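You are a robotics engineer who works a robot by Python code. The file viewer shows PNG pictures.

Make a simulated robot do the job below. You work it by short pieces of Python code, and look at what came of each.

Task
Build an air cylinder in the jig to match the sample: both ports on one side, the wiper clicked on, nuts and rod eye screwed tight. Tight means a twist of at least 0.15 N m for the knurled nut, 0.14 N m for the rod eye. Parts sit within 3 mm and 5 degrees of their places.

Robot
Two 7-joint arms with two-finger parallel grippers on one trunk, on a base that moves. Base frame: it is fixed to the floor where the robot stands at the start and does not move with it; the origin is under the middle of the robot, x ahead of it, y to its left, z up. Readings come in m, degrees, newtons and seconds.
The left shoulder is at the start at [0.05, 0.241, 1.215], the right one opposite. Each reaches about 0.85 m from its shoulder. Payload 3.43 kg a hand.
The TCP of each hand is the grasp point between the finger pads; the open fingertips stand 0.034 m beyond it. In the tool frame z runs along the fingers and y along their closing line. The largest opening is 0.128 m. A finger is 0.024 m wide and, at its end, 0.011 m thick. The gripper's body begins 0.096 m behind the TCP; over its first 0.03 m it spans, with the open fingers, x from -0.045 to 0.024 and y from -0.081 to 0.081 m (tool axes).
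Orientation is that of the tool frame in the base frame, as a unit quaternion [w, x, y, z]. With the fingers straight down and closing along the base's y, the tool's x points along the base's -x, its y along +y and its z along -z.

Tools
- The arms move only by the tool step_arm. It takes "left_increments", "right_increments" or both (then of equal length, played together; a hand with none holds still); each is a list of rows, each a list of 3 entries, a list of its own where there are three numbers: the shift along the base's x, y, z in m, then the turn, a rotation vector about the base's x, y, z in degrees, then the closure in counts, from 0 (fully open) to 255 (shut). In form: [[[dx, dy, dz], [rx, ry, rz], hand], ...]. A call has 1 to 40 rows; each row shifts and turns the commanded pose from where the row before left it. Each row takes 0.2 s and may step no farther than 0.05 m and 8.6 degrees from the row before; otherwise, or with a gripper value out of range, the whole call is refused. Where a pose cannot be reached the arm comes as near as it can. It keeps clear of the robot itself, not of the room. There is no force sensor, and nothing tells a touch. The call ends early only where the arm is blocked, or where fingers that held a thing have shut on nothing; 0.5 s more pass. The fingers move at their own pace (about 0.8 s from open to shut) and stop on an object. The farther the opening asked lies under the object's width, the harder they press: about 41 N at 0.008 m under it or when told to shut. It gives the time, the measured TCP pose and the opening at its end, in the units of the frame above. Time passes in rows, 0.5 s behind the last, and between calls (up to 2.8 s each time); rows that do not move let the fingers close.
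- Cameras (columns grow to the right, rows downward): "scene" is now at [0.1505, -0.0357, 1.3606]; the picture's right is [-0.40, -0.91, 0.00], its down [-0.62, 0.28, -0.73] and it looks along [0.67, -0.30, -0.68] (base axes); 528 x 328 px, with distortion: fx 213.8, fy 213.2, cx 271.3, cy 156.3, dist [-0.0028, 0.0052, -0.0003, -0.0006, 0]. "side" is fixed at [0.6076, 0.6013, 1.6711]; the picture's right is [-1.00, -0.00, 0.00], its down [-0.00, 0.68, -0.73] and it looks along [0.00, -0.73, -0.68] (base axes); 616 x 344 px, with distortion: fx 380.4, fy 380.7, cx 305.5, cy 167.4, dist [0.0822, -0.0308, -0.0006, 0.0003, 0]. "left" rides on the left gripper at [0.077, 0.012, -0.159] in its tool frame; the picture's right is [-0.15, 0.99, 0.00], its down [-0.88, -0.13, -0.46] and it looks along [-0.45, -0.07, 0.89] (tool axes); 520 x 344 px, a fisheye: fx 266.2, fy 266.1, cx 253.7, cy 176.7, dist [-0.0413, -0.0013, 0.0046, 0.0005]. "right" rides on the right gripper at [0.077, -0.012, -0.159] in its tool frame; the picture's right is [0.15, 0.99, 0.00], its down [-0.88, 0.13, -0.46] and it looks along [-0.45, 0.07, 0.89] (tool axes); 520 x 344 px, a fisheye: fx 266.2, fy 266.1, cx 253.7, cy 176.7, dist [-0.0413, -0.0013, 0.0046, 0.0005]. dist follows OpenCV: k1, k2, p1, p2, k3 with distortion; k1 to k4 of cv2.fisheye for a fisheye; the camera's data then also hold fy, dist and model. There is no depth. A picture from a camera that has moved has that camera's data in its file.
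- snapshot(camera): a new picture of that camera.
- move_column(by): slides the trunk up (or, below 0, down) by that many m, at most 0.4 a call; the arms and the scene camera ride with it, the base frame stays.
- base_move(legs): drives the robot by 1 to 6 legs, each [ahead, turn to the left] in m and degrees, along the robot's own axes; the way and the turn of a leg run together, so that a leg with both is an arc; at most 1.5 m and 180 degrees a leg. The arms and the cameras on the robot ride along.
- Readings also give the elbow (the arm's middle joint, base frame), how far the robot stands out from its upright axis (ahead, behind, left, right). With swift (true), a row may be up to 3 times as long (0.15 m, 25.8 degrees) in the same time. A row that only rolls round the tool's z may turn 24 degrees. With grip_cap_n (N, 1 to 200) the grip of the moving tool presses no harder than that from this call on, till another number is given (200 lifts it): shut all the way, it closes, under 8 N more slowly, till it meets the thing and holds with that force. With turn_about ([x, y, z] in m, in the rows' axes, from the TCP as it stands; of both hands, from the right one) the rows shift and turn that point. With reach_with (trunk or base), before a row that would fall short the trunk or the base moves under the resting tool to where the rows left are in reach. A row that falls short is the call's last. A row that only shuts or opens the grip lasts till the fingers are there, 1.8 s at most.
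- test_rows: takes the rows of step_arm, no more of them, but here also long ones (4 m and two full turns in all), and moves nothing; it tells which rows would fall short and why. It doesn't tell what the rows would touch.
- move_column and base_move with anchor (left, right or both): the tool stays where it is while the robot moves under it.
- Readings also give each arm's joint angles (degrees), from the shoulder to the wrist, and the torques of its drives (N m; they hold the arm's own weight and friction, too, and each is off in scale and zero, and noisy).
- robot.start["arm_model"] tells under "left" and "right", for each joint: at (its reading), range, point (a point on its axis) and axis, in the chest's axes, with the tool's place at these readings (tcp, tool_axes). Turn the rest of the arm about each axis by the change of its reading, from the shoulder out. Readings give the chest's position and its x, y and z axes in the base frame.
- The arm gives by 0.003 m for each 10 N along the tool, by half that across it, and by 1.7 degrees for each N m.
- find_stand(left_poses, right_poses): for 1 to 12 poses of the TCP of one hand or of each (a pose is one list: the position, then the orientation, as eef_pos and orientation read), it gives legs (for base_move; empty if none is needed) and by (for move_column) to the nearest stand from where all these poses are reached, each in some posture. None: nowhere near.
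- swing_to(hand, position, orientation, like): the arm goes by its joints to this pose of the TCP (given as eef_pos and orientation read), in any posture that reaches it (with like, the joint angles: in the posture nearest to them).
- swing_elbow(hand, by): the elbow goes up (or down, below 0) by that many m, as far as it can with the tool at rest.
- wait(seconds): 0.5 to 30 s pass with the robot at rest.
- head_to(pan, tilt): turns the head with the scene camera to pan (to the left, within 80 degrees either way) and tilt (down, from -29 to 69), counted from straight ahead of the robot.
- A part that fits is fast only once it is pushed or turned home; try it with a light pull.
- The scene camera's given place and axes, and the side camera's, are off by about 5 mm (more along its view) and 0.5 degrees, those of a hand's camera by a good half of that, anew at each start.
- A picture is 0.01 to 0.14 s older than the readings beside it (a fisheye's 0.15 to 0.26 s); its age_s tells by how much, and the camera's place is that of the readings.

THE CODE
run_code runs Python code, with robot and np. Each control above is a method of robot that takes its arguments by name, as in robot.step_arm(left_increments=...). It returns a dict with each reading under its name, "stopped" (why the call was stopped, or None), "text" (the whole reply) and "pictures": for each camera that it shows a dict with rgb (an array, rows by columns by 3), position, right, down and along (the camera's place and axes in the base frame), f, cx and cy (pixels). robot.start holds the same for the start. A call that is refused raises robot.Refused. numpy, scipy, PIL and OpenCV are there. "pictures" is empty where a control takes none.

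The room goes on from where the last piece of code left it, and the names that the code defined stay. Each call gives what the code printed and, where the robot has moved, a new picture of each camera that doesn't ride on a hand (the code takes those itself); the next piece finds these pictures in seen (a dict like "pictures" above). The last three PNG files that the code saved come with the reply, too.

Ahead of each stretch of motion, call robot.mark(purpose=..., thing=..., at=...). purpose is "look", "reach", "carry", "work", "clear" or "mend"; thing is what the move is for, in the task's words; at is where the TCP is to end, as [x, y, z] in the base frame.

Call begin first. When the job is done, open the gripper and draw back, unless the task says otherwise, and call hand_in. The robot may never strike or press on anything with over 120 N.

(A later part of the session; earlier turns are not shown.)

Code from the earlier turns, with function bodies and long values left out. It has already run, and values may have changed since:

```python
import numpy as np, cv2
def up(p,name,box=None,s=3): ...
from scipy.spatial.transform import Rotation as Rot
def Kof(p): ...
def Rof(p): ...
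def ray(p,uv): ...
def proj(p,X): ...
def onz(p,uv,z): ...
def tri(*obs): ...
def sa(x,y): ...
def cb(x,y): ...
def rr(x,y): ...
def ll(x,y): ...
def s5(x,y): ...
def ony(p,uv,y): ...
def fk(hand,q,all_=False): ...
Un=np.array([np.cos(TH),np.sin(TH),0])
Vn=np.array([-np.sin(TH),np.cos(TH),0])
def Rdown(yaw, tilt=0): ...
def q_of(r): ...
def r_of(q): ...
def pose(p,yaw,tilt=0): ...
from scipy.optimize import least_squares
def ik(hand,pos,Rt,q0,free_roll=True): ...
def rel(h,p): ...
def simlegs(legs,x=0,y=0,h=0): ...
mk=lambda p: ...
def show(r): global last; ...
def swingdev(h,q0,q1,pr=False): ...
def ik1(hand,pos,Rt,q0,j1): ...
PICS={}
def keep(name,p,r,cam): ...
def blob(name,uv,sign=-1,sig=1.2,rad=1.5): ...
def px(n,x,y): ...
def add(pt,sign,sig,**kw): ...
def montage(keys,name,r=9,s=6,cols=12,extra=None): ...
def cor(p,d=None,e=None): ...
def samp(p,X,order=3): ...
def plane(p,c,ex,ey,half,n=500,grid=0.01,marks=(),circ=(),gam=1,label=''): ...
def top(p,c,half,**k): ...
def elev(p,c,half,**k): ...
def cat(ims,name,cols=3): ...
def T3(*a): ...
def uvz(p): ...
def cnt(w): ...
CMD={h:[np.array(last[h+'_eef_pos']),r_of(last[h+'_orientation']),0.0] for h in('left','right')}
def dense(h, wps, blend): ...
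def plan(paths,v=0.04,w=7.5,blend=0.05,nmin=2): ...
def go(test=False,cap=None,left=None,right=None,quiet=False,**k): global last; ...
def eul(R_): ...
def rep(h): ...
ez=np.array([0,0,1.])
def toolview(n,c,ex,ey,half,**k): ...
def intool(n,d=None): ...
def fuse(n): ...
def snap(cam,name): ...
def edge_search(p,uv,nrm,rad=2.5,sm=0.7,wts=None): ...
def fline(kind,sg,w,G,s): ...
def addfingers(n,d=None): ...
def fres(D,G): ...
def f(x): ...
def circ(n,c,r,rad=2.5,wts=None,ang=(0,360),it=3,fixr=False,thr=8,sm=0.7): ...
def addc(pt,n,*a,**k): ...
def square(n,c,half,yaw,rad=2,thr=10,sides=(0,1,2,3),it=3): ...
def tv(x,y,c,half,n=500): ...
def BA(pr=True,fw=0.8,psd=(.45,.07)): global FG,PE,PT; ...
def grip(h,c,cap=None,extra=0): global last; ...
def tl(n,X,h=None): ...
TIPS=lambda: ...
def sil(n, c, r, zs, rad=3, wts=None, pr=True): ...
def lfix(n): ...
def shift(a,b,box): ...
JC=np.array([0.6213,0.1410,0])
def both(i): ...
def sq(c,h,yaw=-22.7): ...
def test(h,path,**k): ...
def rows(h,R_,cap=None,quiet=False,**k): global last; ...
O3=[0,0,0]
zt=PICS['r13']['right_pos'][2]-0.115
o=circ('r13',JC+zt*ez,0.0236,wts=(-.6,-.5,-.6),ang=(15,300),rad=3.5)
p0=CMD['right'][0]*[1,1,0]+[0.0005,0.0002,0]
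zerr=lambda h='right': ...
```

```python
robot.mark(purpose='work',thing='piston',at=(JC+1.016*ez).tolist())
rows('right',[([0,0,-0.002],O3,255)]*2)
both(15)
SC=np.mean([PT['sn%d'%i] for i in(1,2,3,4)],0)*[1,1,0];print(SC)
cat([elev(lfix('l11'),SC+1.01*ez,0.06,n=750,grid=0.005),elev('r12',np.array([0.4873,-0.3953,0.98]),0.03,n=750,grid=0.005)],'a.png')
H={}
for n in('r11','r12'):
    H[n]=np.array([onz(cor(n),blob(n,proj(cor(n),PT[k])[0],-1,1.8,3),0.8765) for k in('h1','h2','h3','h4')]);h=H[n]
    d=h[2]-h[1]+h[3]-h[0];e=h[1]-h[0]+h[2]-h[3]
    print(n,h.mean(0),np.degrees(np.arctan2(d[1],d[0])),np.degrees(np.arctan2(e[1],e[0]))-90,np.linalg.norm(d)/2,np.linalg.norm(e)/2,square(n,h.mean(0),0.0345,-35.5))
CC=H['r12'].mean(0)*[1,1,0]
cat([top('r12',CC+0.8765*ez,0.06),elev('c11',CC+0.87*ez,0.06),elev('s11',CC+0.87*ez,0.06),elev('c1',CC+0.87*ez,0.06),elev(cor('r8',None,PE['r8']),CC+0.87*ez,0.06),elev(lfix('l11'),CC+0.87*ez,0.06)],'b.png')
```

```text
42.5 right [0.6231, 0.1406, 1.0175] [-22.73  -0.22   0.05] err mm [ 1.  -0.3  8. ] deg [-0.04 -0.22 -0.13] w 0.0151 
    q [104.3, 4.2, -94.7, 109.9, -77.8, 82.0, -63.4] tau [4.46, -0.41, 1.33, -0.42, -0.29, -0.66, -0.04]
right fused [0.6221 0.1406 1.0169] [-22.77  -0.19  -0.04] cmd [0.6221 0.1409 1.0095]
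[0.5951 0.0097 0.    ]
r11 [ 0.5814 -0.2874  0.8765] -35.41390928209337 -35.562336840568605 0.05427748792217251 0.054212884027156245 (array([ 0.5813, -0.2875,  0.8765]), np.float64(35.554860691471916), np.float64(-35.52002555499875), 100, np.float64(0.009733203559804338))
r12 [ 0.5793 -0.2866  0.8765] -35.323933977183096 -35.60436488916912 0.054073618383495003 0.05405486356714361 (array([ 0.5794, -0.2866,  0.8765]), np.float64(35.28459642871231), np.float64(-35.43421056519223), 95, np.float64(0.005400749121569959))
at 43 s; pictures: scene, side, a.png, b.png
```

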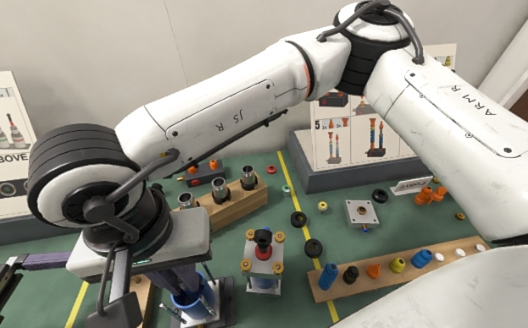

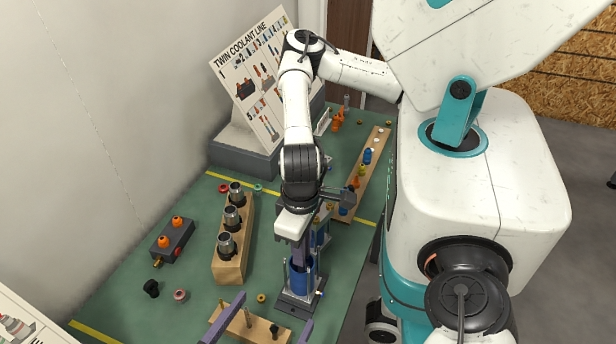

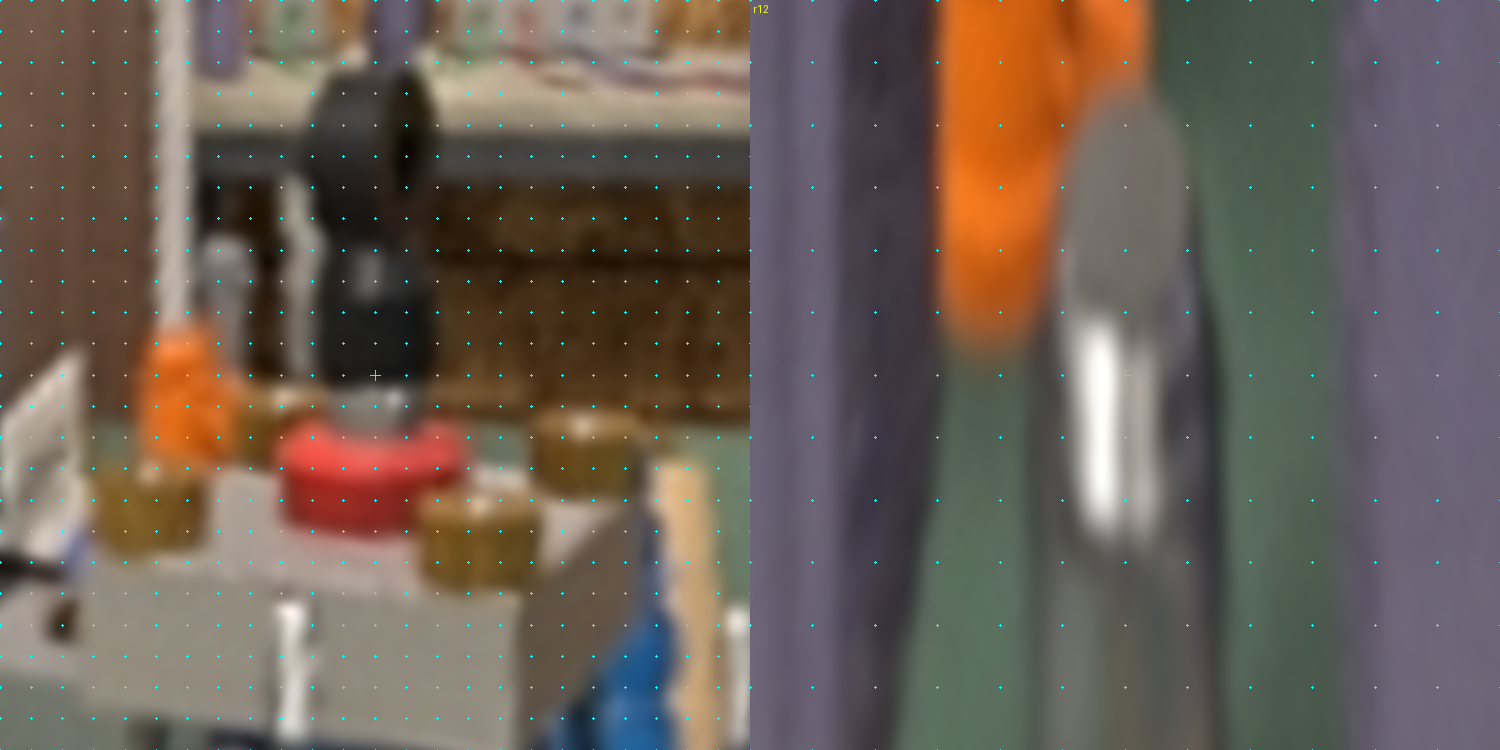

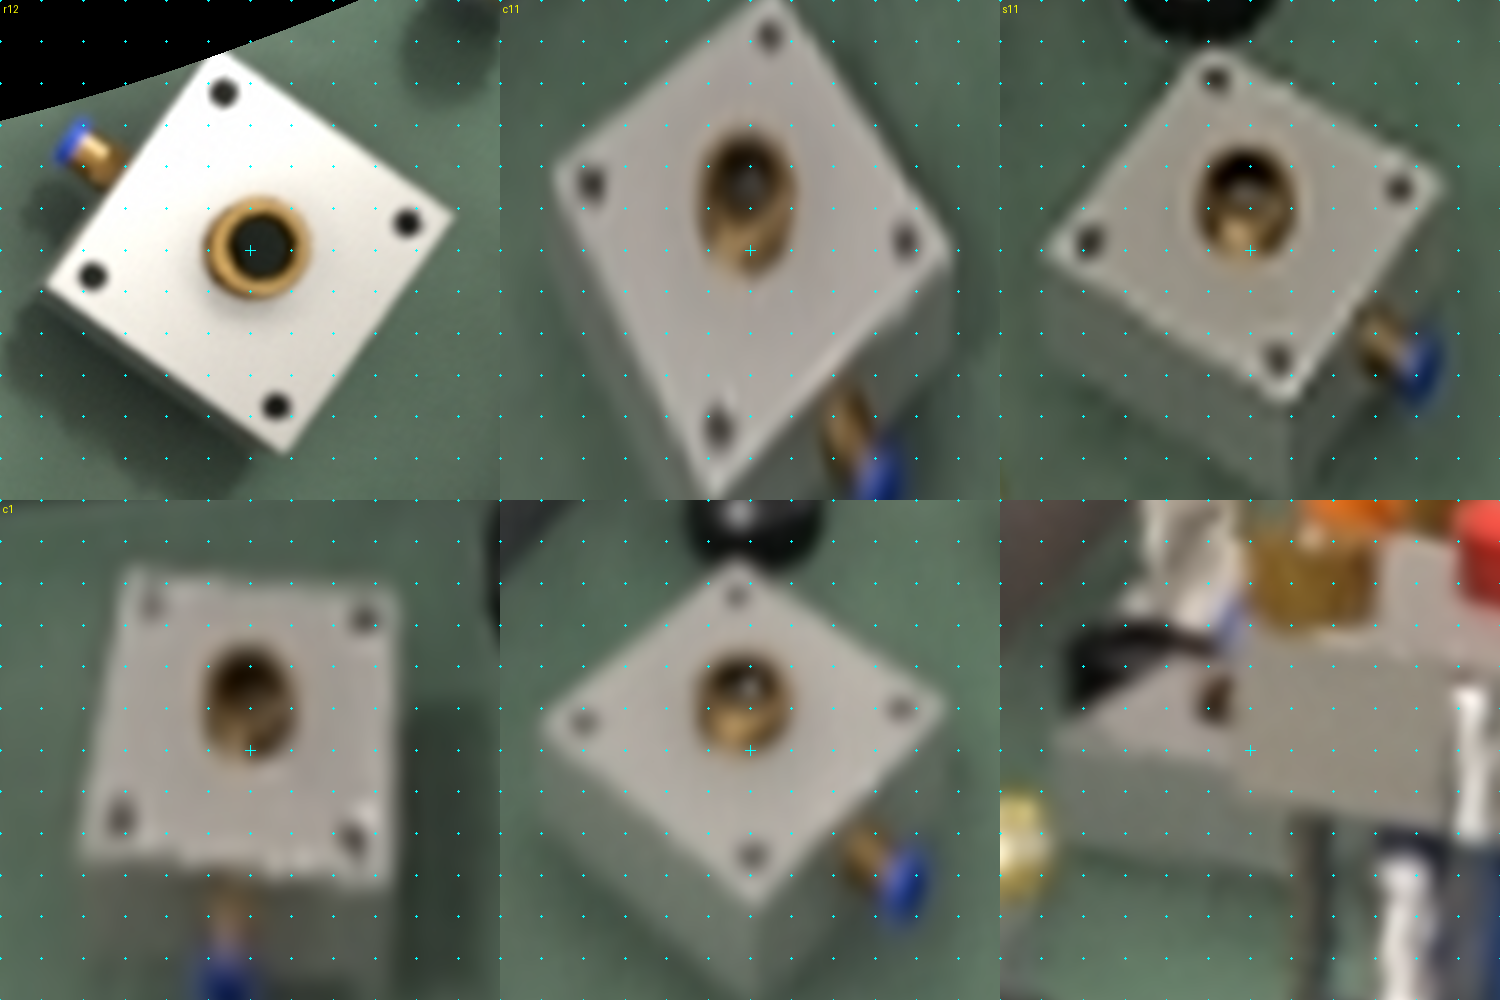

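```python
CC=np.array([0.5808,-0.2868,0])
p0=CMD['right'][0]*[1,1,0]
path=[(p0+1.125*ez,Rdown(-23),cnt(0.05)),((0.65,-0.03,1.115),Rdown(-28),cnt(0.07)),(CC+[0.015,0.05,1.02],Rdown(-35.45),cnt(0.096)),(CC+0.945*ez,)]
if test('right',path+[(CC+0.891*ez,),(CC+0.97*ez,),((0.69,-0.08,1.08),Rdown(-30)),((0.70,0.06,1.1),Rdown(-25)),(JC+1.1*ez,Rdown(-22.65)),(JC+1.0*ez,)],v=0.055):
    robot.mark(purpose='clear',thing='piston',at=(p0+1.1*ez).tolist())
    rows('right',[([0,0,0.0065],O3,255),(O3,O3,cnt(0.034)),(O3,O3,cnt(0.034))])
    assert last['right_gripper_width']>0.025
    robot.mark(purpose='reach',thing='front cap',at=(CC+0.891*ez).tolist())
    go(right=path,blend=0.045)
```

```text
26 every row is in reach 
43.4 right [0.6233, 0.1406, 1.0175] [-22.73  -0.22   0.05] err mm [ 1.2 -0.3  1.5] deg [-0.04 -0.22 -0.13] w 0.0343 
    q [104.4, 4.3, -94.6, 110.0, -77.8, 82.0, -63.2] tau [7.13, 1.1, 4.0, -0.59, -0.04, 0.02, 0.0]
47.3 right [0.5808, -0.285, 0.9457] [-35.53   0.     0.  ] err mm [0.  1.8 0.7] deg [ 0.    0.   -0.08] w 0.094 
    q [89.6, 86.7, -96.4, 125.0, -93.9, 84.5, -116.5] tau [3.57, 0.36, 3.74, 0.82, -0.08, 0.02, 0.02]
at 47 s; pictures: scene, side
```

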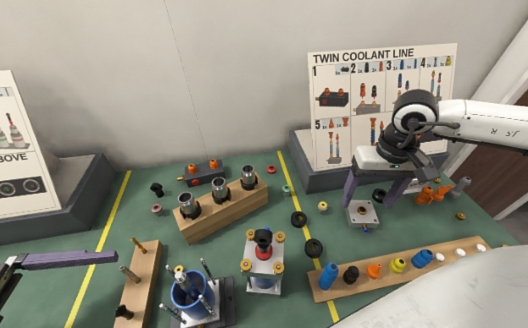

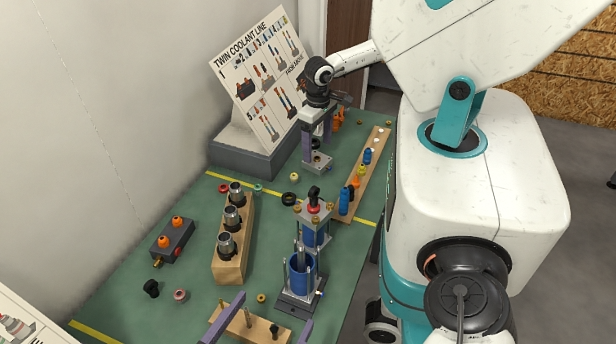

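```python
both(16);snap('scene','c16');snap('side','s16')
up(PICS['r16'],'a.png',None,2)
cat([elev(lfix('l16'),JC+1.0*ez,0.05,n=750,grid=0.005),top('c16',JC+1.03*ez,0.05,n=750,grid=0.005)],'b.png')
o=square('r16',CC+0.8765*ez,0.0353,-35.45,rad=4);print(o,tl('r16',o[0]))
```

```text
right fused [ 0.5802 -0.2849  0.9452] [-35.47   0.02   0.03] cmd [ 0.5808 -0.2868  0.945 ]
(array([ 0.5811, -0.2866,  0.8765]), np.float64(35.21523578947414), np.float64(-35.56748029463732), 100, np.float64(0.09217084551968213)) [-1.7312 -0.9846 68.7364]
at 47 s; pictures: a.png, b.png
```

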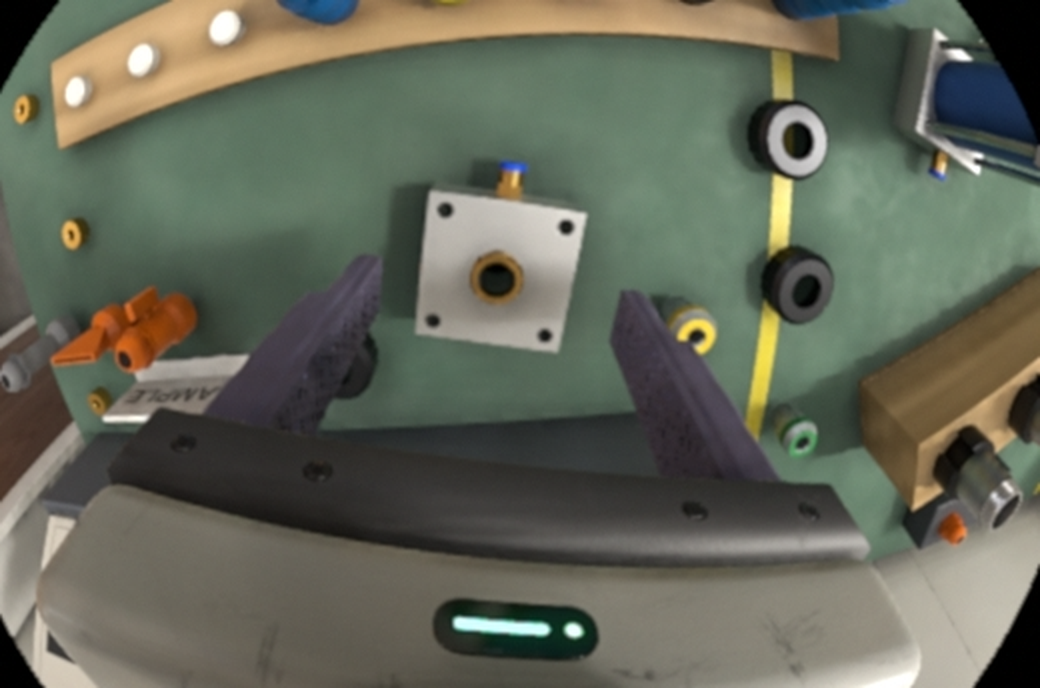

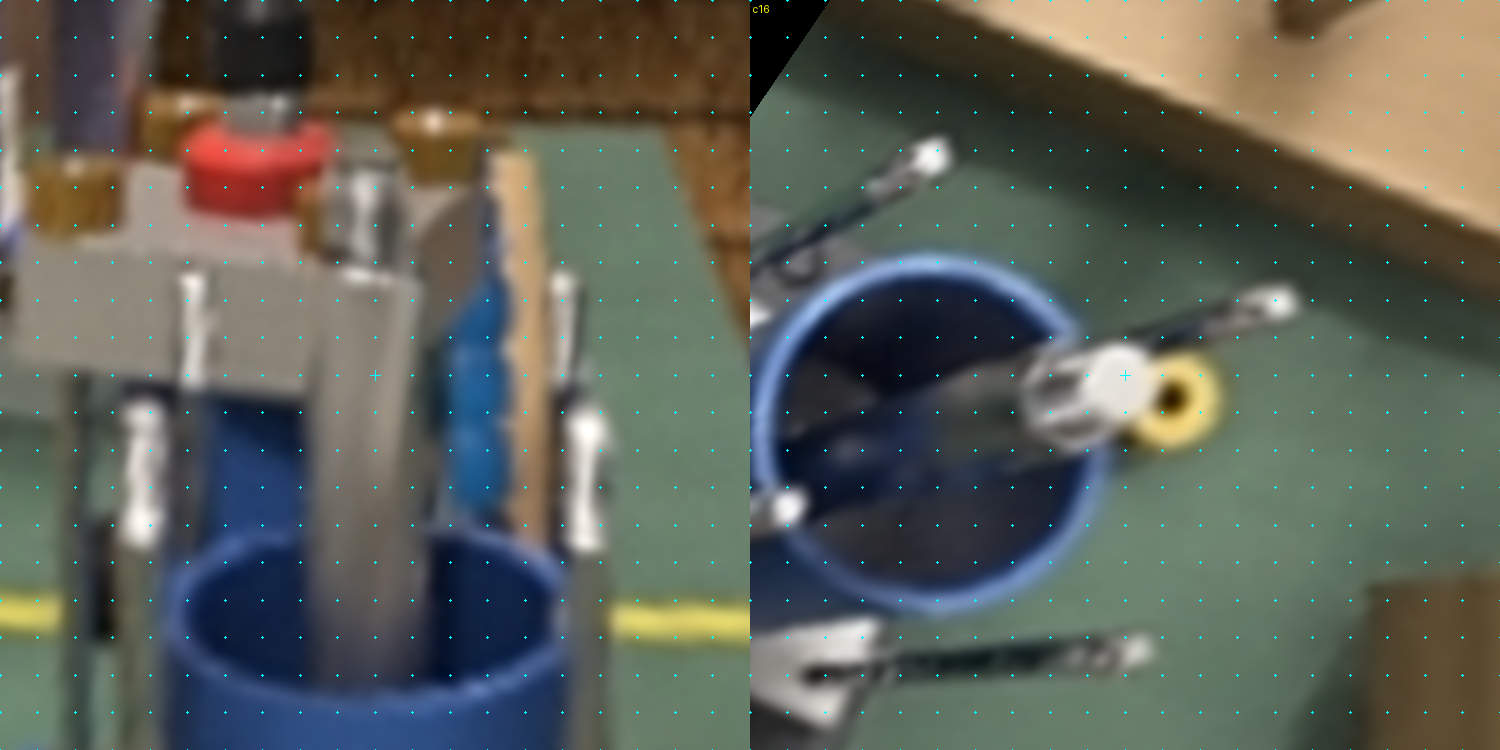

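```python
GC=CC+np.array([0.0008,-0.0012,0.8915])
go(right=[(GC,Rdown(-35.5),cnt(0.088))],v=0.022)
```

```text
48.7 right [0.5814, -0.288, 0.8929] [-35.38   0.22  -0.07] err mm [-0.2  0.   1.4] deg [0.07 0.22 0.12] w 0.0891 
    q [82.9, 84.6, -100.2, 122.2, -99.9, 76.0, -116.0] tau [3.86, 0.81, 3.73, 0.89, -0.06, -0.07, 0.0]
at 49 s; pictures: scene, side
```

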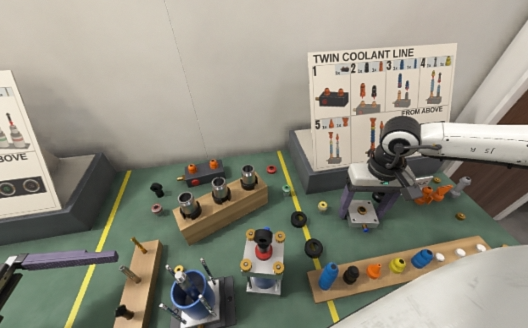

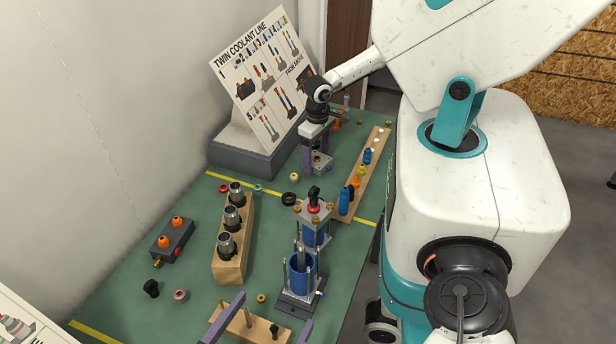

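```python
both(17)
o=square('r17',CC+0.8765*ez,0.0353,-35.45,rad=4);print(o,tl('r17',o[0]))
if o[3]>70 and o[4]<0.4 and np.abs(tl('r17',o[0])[:2]).max()<3: grip('right',255)
up(PICS['r17'],'a.png',None,2)
```

```text
right fused [ 0.581  -0.2885  0.892 ] [-35.43   0.26  -0.11] cmd [ 0.5816 -0.288   0.8915]
(array([ 0.5798, -0.2878,  0.8765]), np.float64(35.02294860239348), np.float64(-35.489085911061075), 100, np.float64(0.0898612829673553)) [ 1.328  -0.0211 15.4742]
49.8 right [0.5815, -0.2879, 0.8928] [-35.38  -0.25  -0.04] err mm [-0.1  0.1  1.3] deg [-0.18 -0.18  0.12] w 0.0694 
    q [82.8, 84.8, -100.2, 122.7, -100.5, 75.8, -115.7] tau [4.02, 1.11, 3.82, 1.06, -0.08, 0.05, -0.03]
at 50 s; pictures: scene, side, a.png
```

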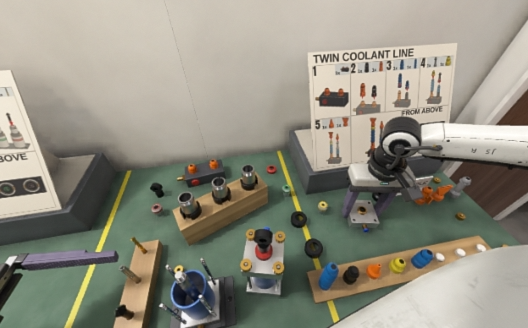

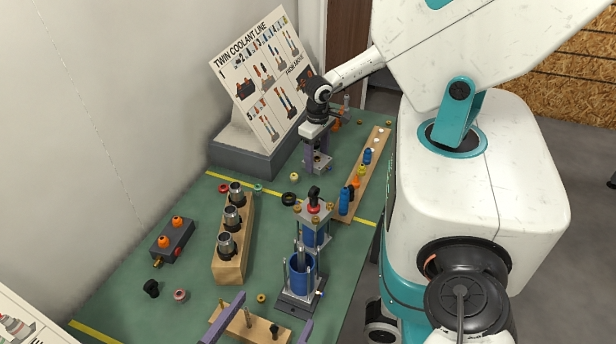

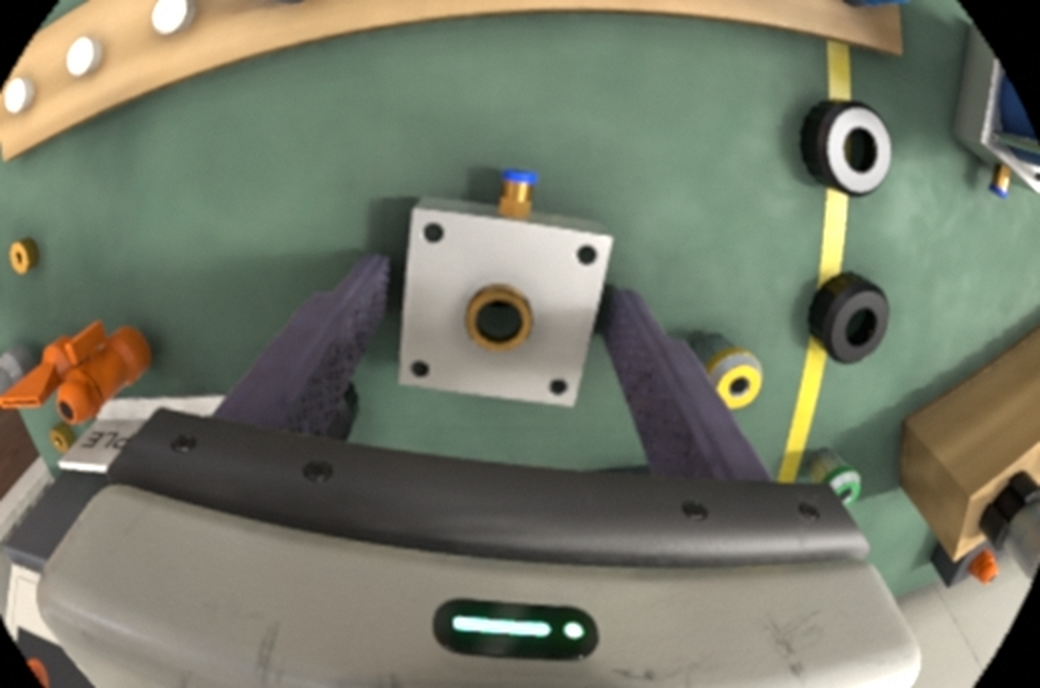

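```python
tg=JC+np.array([0.0016,-0.0012,1.081])
path=[(GC+0.07*ez,),((0.64,-0.11,1.12),Rdown(-28)),((0.635,0.115,1.12),Rdown(-22.55)),(tg,)]
if test('right',path):
    robot.mark(purpose='carry',thing='front cap',at=(JC+1.007*ez).tolist())
    go(right=path,blend=0.04,v=0.035)
```

```text
14 every row is in reach 
54.0 right [0.6228, 0.1413, 1.0819] [-22.48  -0.04  -0.22] err mm [-0.1  1.5  0.9] deg [-0.22  0.04  0.06] w 0.0694 
    q [110.5, 5.2, -88.1, 107.2, -69.4, 87.8, -65.9] tau [7.57, 2.22, 4.68, -1.41, -0.03, -0.03, -0.03]
at 54 s; pictures: scene, side
```

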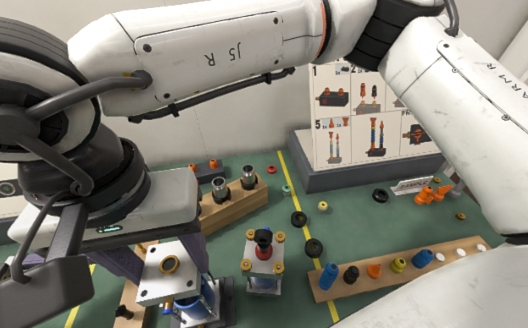

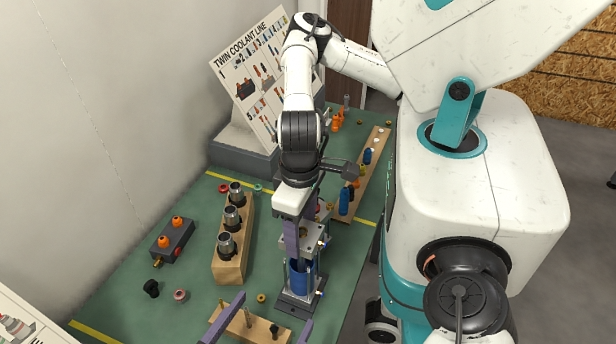

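```python
both(18);snap('side','s18')
print('left drift px',shift('l3','l18',(160,190,230,235)))
def cappose(n):
    p=PICS[n];q=intool(n);P0=np.array([[27,27,0],[27,-27,0],[-27,-27,0],[-27,27,0]])/1000
    uv=[blob(n,u_,-1,2.8,3) for u_ in proj(q,P0+[0.0013,0,0.0155])]
    f=lambda x:(proj(q,Rot.from_rotvec(np.radians(x[3:])).apply(P0)+x[:3]/1000)-uv).ravel()
    s=least_squares(f,[1,0,15,0,0,0]);print(n,'cap in tool',s.x.round(2),np.abs(s.fun).max().round(2));return s.x
cappose('r17');cappose('r18')
zt=PICS['r18']['right_pos'][2]-0.0155
print('cap',square('r18',JC+zt*ez,0.035,-22.6,rad=4))
print('jig',square('r18',JC+0.88*ez+[-.001,.001,0],0.0345,-22.6,sides=(1,2,3)))
up(PICS['r18'],'a.png',(170,40,340,220),6);up(PICS['l18'],'b.png',(180,0,330,170),6)
cat([top('r18',JC+1.004*ez,0.05,marks=TIPS()),top('r18',JC+0.969*ez,0.05,circ=[(JC+0.969*ez,0.0278)]),top('r18',JC+0.88*ez,0.06,marks=sq(JC+0.88*ez,0.035)),
     plane(lfix('l18'),JC+0.035*Vn+1.03*ez,-Un,ez,0.05,grid=0.005),plane(lfix('l18'),JC+0.027*Vn+1.03*ez,-Un,ez,0.05,grid=0.005,marks=TIPS()),plane(lfix('l18'),JC+1.03*ez,-Un,ez,0.05,grid=0.005)],'c.png')
```

```text
right fused [0.6227 0.1407 1.0808] [-22.55  -0.01  -0.27] cmd [0.6229 0.1398 1.081 ]
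left drift px [0.2265 0.2153]
r17 cap in tool [ 1.13  0.24 16.13  0.03 -0.51  0.04] 0.05
r18 cap in tool [ 1.1  -0.02 13.51 -0.41  1.09 -0.09] 0.14
cap (array([0.6225, 0.1408, 1.0653]), np.float64(35.33170678308225), np.float64(-22.54251413048749), 100, np.float64(0.09873169506262158))
jig (array([0.6211, 0.1445, 0.88  ]), np.float64(34.52067002848485), np.float64(-22.52221070264529), 44, np.float64(0.13600494483192804))
at 54 s; pictures: a.png, b.png, c.png
```

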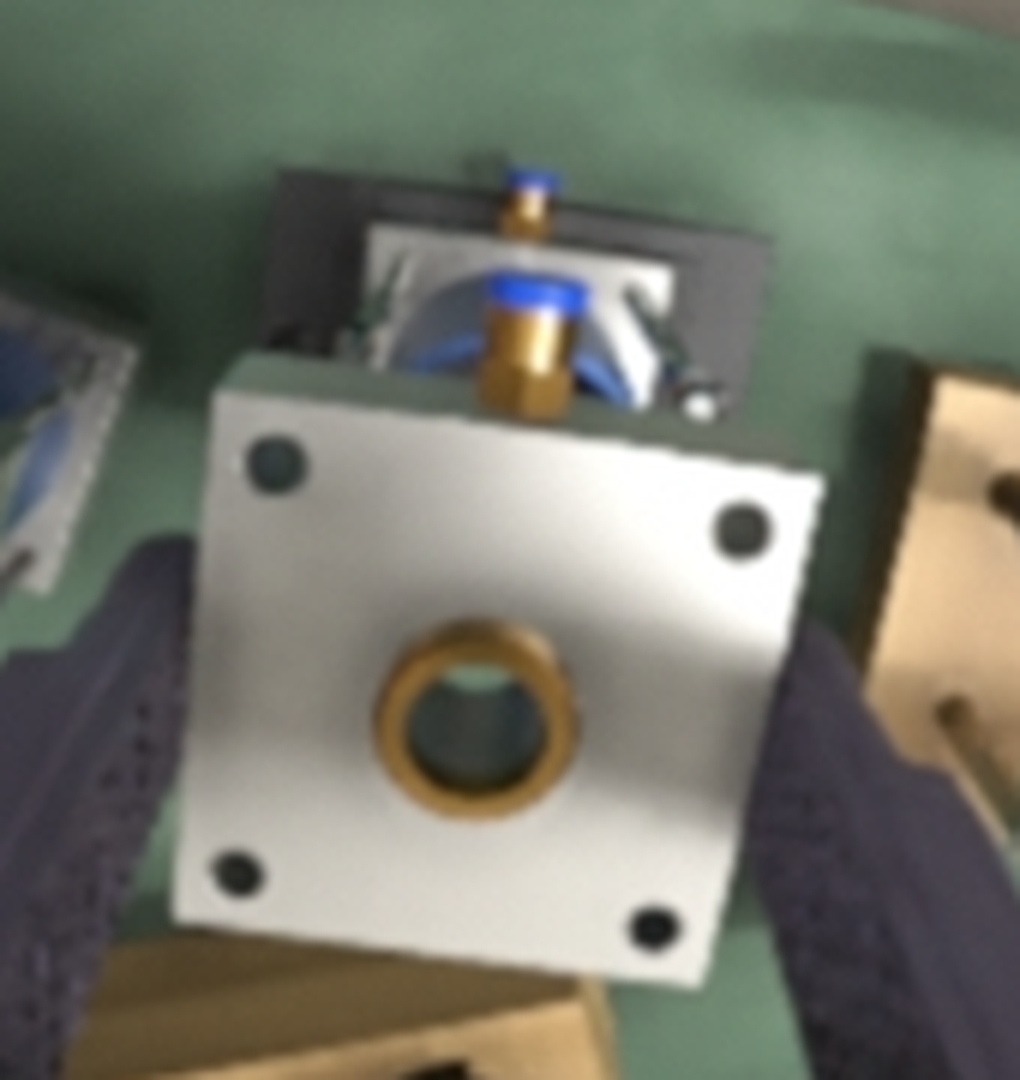

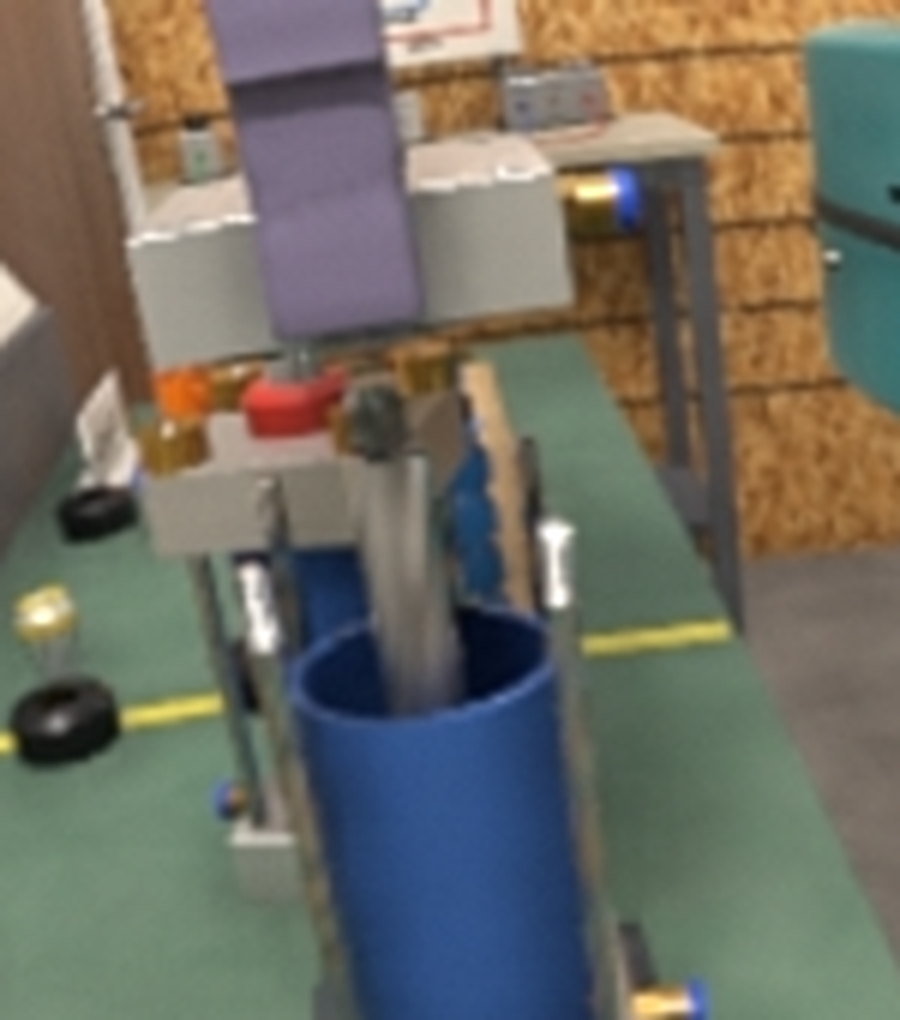

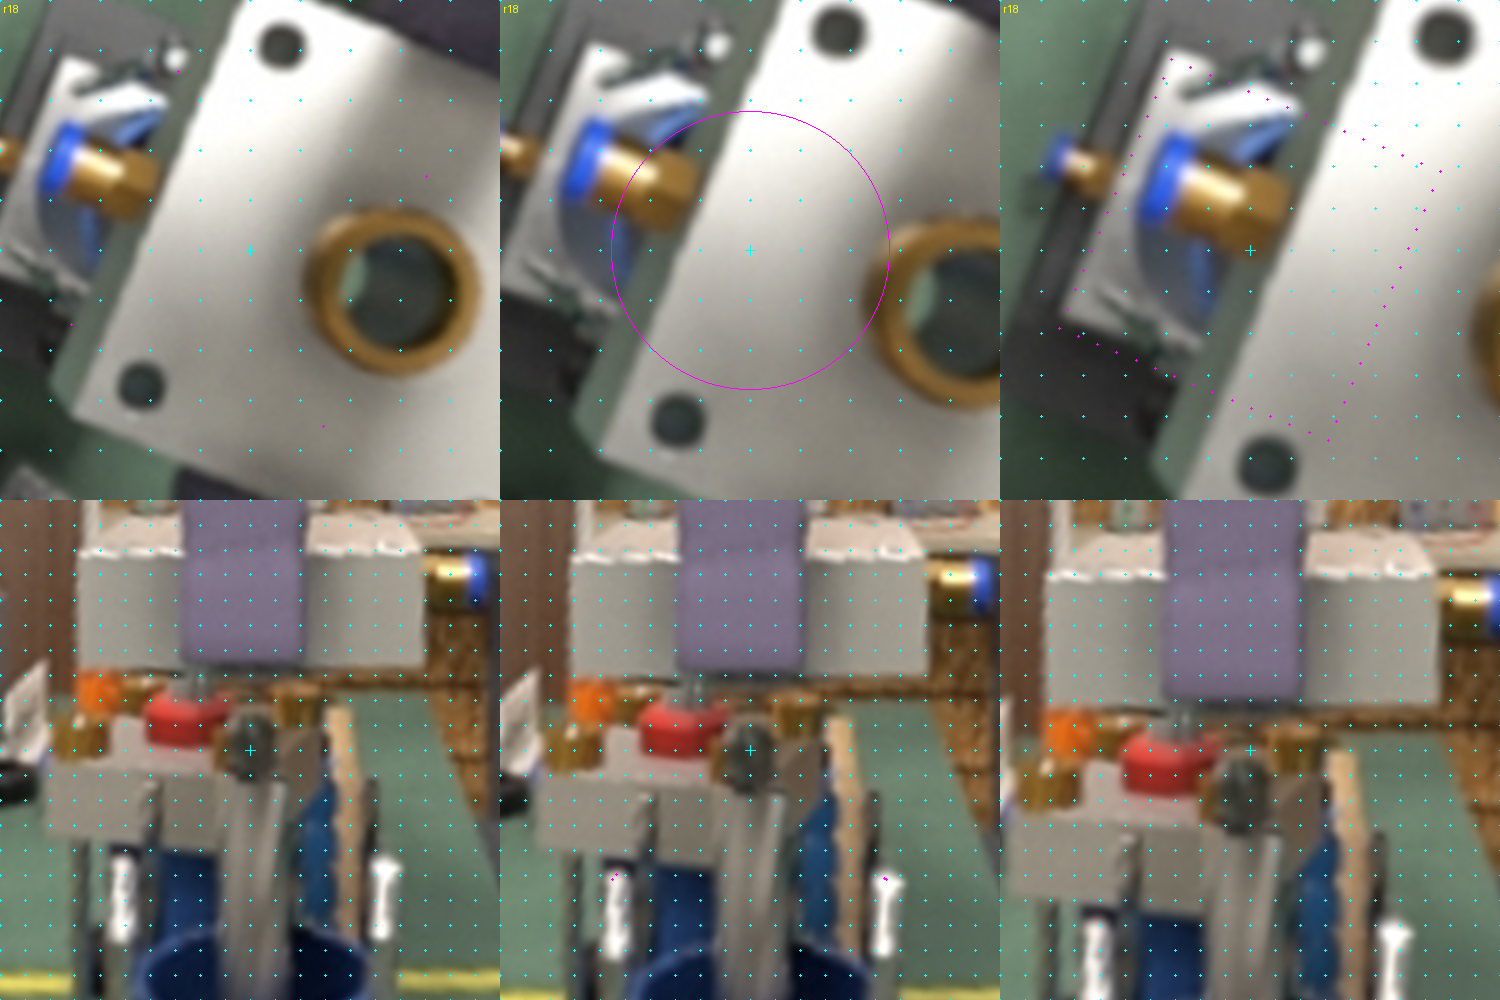

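```python
p0=CMD['right'][0]*[1,1,0]+0.0007*Un+0.0016*Vn
go(right=[(p0+1.074*ez,),(p0+1.047*ez,)],v=0.007,blend=0.001)
```

```text
55.7 right [0.6236, 0.1415, 1.0472] [-22.48  -0.04  -0.22] err mm [-0.6  0.5  0.2] deg [-0.22  0.04  0.06] w 0.0694 
    q [107.3, 4.7, -91.5, 108.5, -73.6, 84.8, -65.0] tau [7.61, 2.09, 4.63, -1.12, -0.12, -0.23, -0.02]
at 56 s; pictures: scene, side
```

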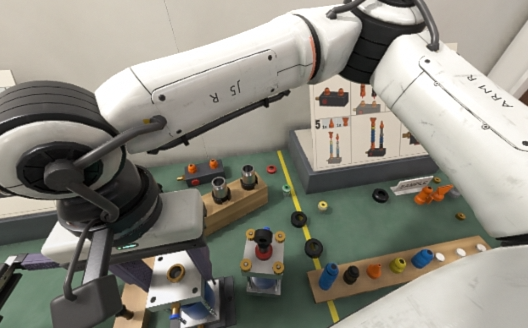

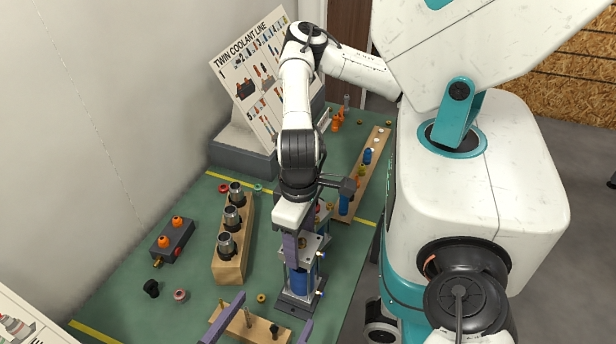

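```python
both(19)
print('left drift px',shift('l3','l19',(160,190,230,235)))
cappose('r19')
zt=PICS['r19']['right_pos'][2]-0.0145
print('cap',square('r19',JC+zt*ez,0.035,-22.6,rad=4))
print('jig',square('r19',JC+0.88*ez+[-.001,.002,0],0.0345,-22.6,sides=(1,2,3)))
up(PICS['r19'],'a.png',(170,40,340,220),5)
cat([top('r19',JC+0.88*ez,0.06,marks=sq(JC+0.88*ez,0.035)),
     plane(lfix('l19'),JC+0.035*Vn+1.01*ez,-Un,ez,0.05,grid=0.005),plane(lfix('l19'),JC+0.027*Vn+1.01*ez,-Un,ez,0.05,grid=0.005,marks=TIPS())],'c.png')
```

```text
right fused [0.6233 0.1411 1.0465] [-22.51  -0.04  -0.23] cmd [0.6242 0.141  1.047 ]
left drift px [0.2142 0.0621]
r19 cap in tool [ 0.98  0.02 13.8  -0.27  0.92 -0.13] 0.16
cap (array([0.6227, 0.1413, 1.032 ]), np.float64(35.145988780047695), np.float64(-22.49179331717264), 100, np.float64(0.09001777140634104))
jig (array([0.6205, 0.1412, 0.88  ]), np.float64(34.68178658182197), np.float64(-22.569389954668335), 42, np.float64(0.26252861351115797))
at 56 s; pictures: a.png, c.png
```

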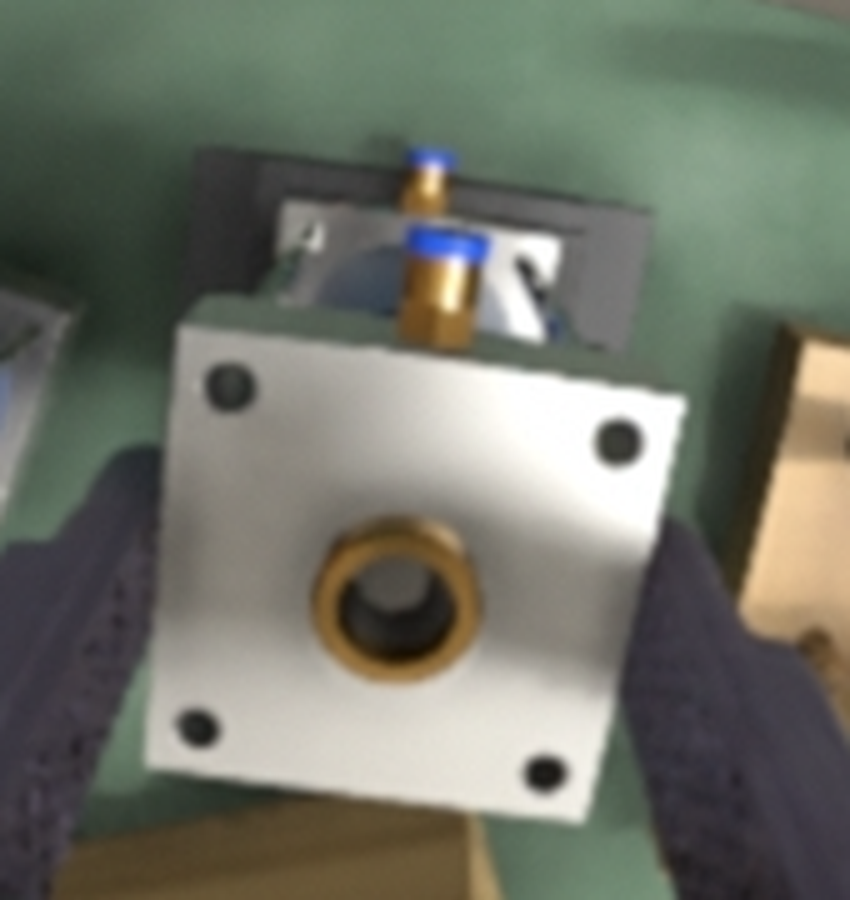

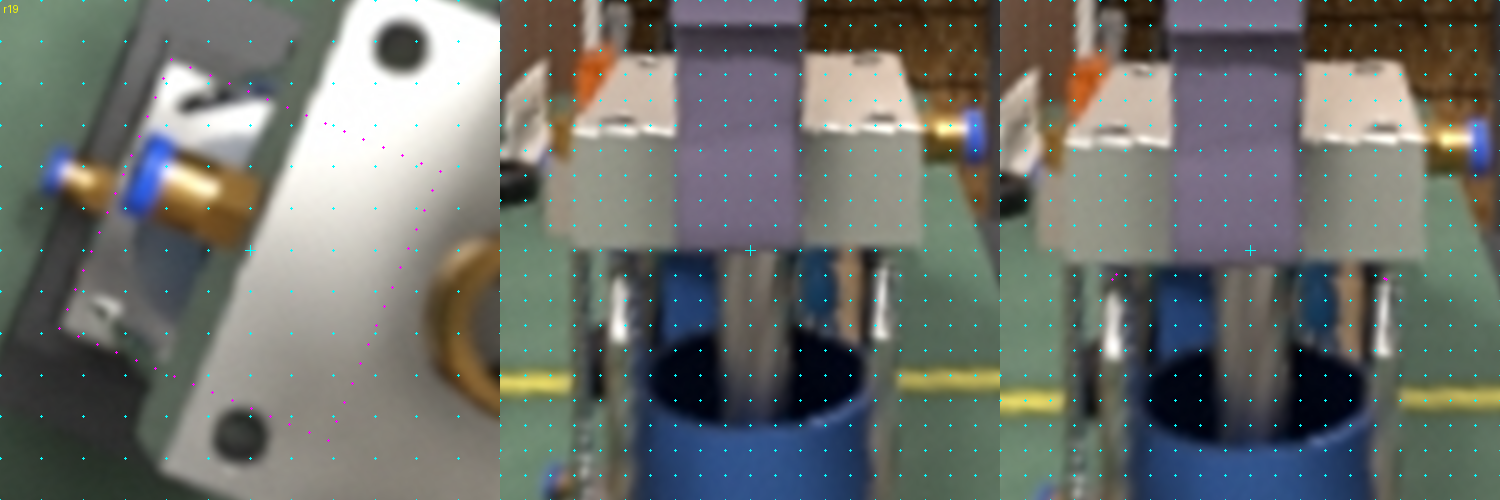

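```python
p0=CMD['right'][0]*[1,1,0]-0.0004*Un-0.0004*Vn
go(right=[(p0+1.036*ez,)],v=0.004,blend=0.001)
if zerr()<2.5:
    go(right=[(p0+1.002*ez,)],v=0.007)
```

```text
57.0 right [0.6235, 0.1403, 1.0365] [-22.48  -0.04  -0.22] err mm [-0.2 -0.5  0.5] deg [-0.22  0.04  0.06] w 0.0694 
    q [106.4, 4.6, -92.6, 109.1, -74.9, 83.8, -64.6] tau [7.65, 1.48, 4.64, -1.14, -0.02, -0.02, -0.03]
58.6 right [0.624, 0.1412, 1.0072] [-22.73  -0.27  -0.18] err mm [0.3 0.4 5.2] deg [-0.27 -0.18 -0.18] w 0.0694 
    q [103.7, 4.0, -95.8, 109.8, -78.8, 81.2, -63.5] tau [5.79, 0.41, 2.82, -0.63, -0.2, -0.52, -0.07]
at 59 s; pictures: scene, side
```

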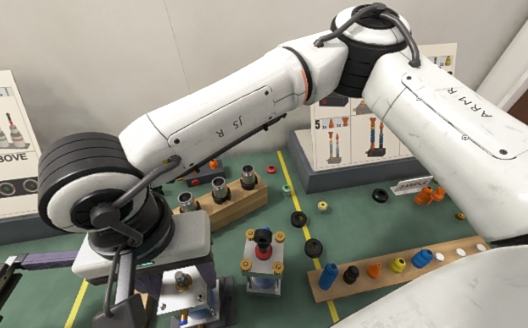

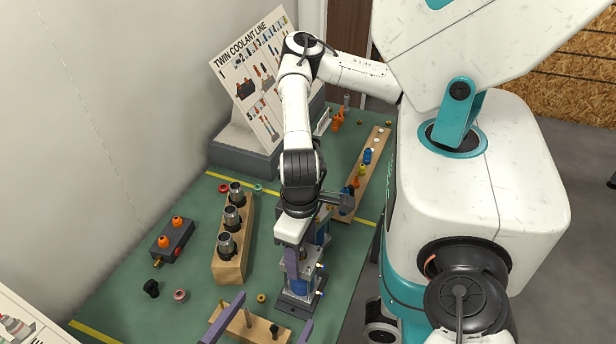

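```python
both(20)
cappose('r20')
up(PICS['r20'],'a.png',(170,40,340,220),5)
cat([plane(lfix('l20'),JC+0.035*Vn+0.98*ez,-Un,ez,0.06,grid=0.005,n=750),plane(lfix('l20'),SC+0.035*np.array([.62,.785,0])+0.974*ez,(-.785,.62,0),ez,0.06,grid=0.005,n=750)],'c.png')
```

```text
right fused [0.6233 0.1409 1.0069] [-22.69  -0.22  -0.14] cmd [0.6237 0.1408 1.002 ]
r20 cap in tool [ 2.35 -0.26 12.06 -4.2   1.23 -1.62] 1.5
at 59 s; pictures: a.png, c.png
```

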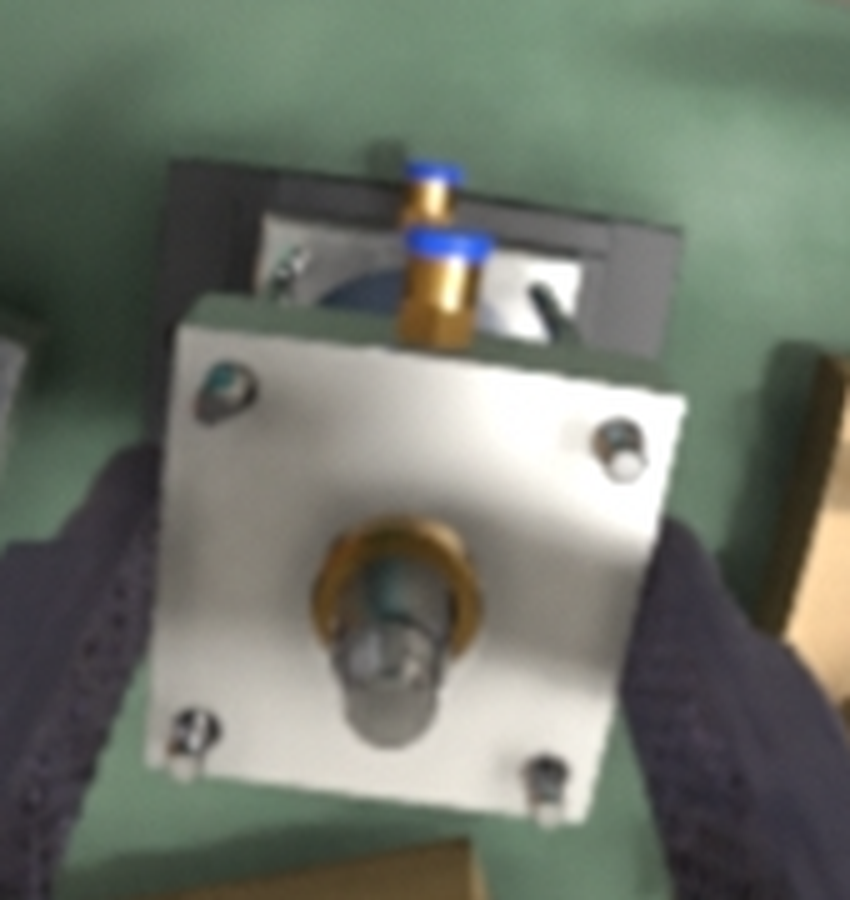

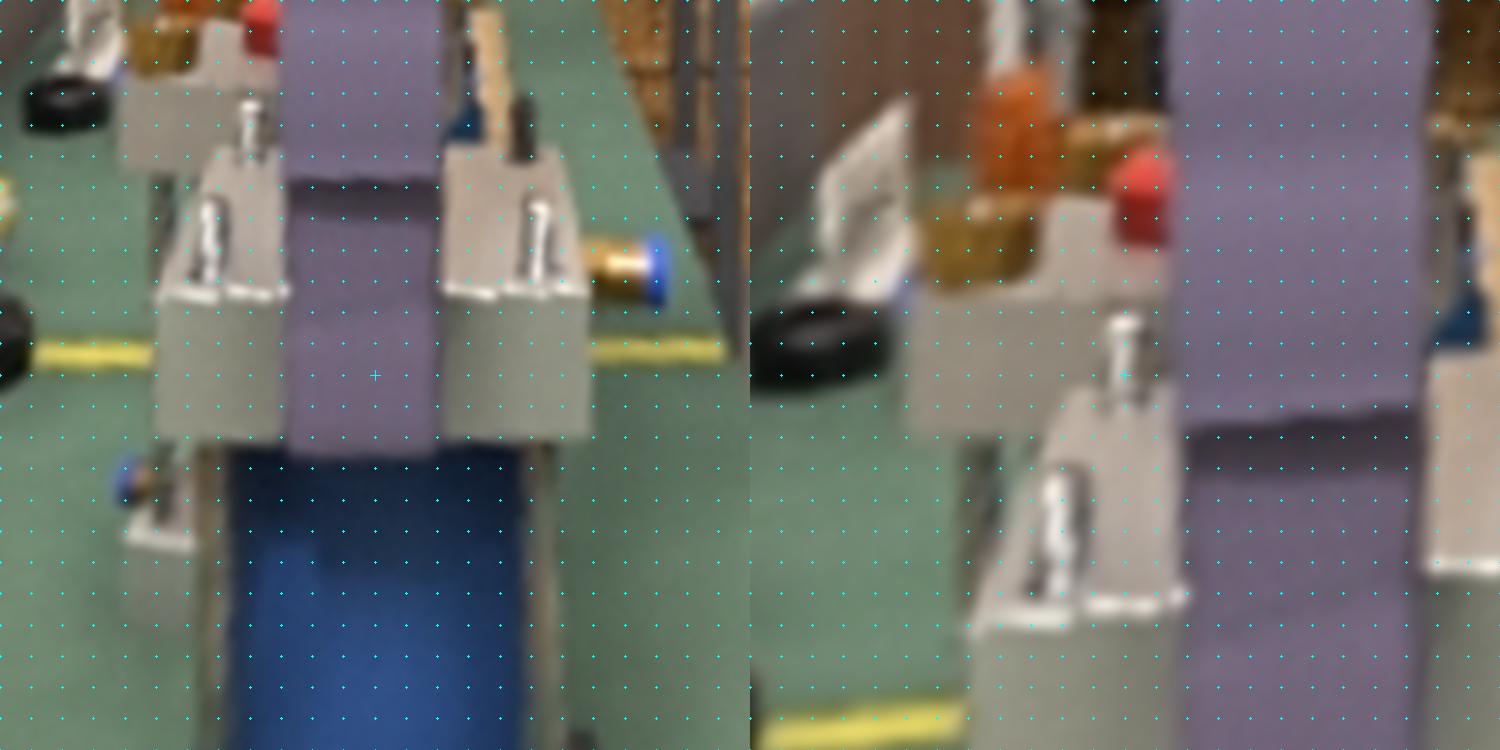

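```python
WC=np.array([0.8565,-0.1855,0])
for z in(0.855,0.859): print('wiper',circ(cor('r7',None,PE['r7']),WC+z*ez,0.015,wts=(-1,.3,0),rad=4))
print('wiper hole',circ(cor('r7',None,PE['r7']),WC+0.863*ez,0.0075,wts=(1,0,0),rad=4),circ(cor('r5',None,PE['r5']),WC+0.863*ez,0.0075,wts=(1,0,0),rad=4))
print('nut',circ('r12',PT['n2']*[1,1,0]+0.86*ez,0.009,wts=(-1,-.3,.5),rad=4),circ(cor('l2',None,PE['l2']),PT['n1'],0.009,wts=(-1,-.3,.5)),circ(cor('r8',None,PE['r8']),PT['sn2'],0.009,wts=(-.6,0,1)))
print('bush',circ('r17',CC+0.886*ez+[-.001,-.001,0],0.011,wts=(0,.3,1),rad=4))
cat([top(cor('r7',None,PE['r7']),WC+0.859*ez,0.025,grid=0.005),top(cor('r5',None,PE['r5']),WC+0.863*ez,0.025,grid=0.005),elev(lfix('l16'),PT['n1'],0.025,grid=0.005),
 top('r17',CC+0.886*ez,0.025,grid=0.005),elev(lfix('l16'),SC+0.995*ez,0.025,grid=0.005),plane(lfix('l14'),JC+0.018*Vn+0.995*ez,-Un,ez,0.025,grid=0.005)],'a.png')
```

```text
wiper (array([ 0.8584, -0.1865,  0.855 ]), np.float64(0.015809510420343866), 72, 0.09802952776384455)
wiper (array([ 0.8582, -0.1852,  0.859 ]), np.float64(0.015528651963100864), 72, 0.09185803058143005)
wiper hole (array([ 0.8581, -0.1851,  0.863 ]), np.float64(0.007902830698880148), 72, 0.07918573182339506) (array([ 0.8579, -0.1851,  0.863 ]), np.float64(0.007724732253993059), 72, 0.09005337035565608)
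nut (array([ 0.3225, -0.5056,  0.86  ]), np.float64(0.009418267824288137), 72, 0.16249620246930796) (array([0.7141, 0.1621, 0.8604]), np.float64(0.009358458841145112), 72, 0.17133216362960457) (array([0.5906, 0.0484, 0.9974]), np.float64(0.00905950543483931), 53, 0.1201858361309025)
bush (array([ 0.5782, -0.287 ,  0.886 ]), np.float64(0.01207332314580899), 67, 0.17563966256913766)
at 59 s; pictures: a.png
```

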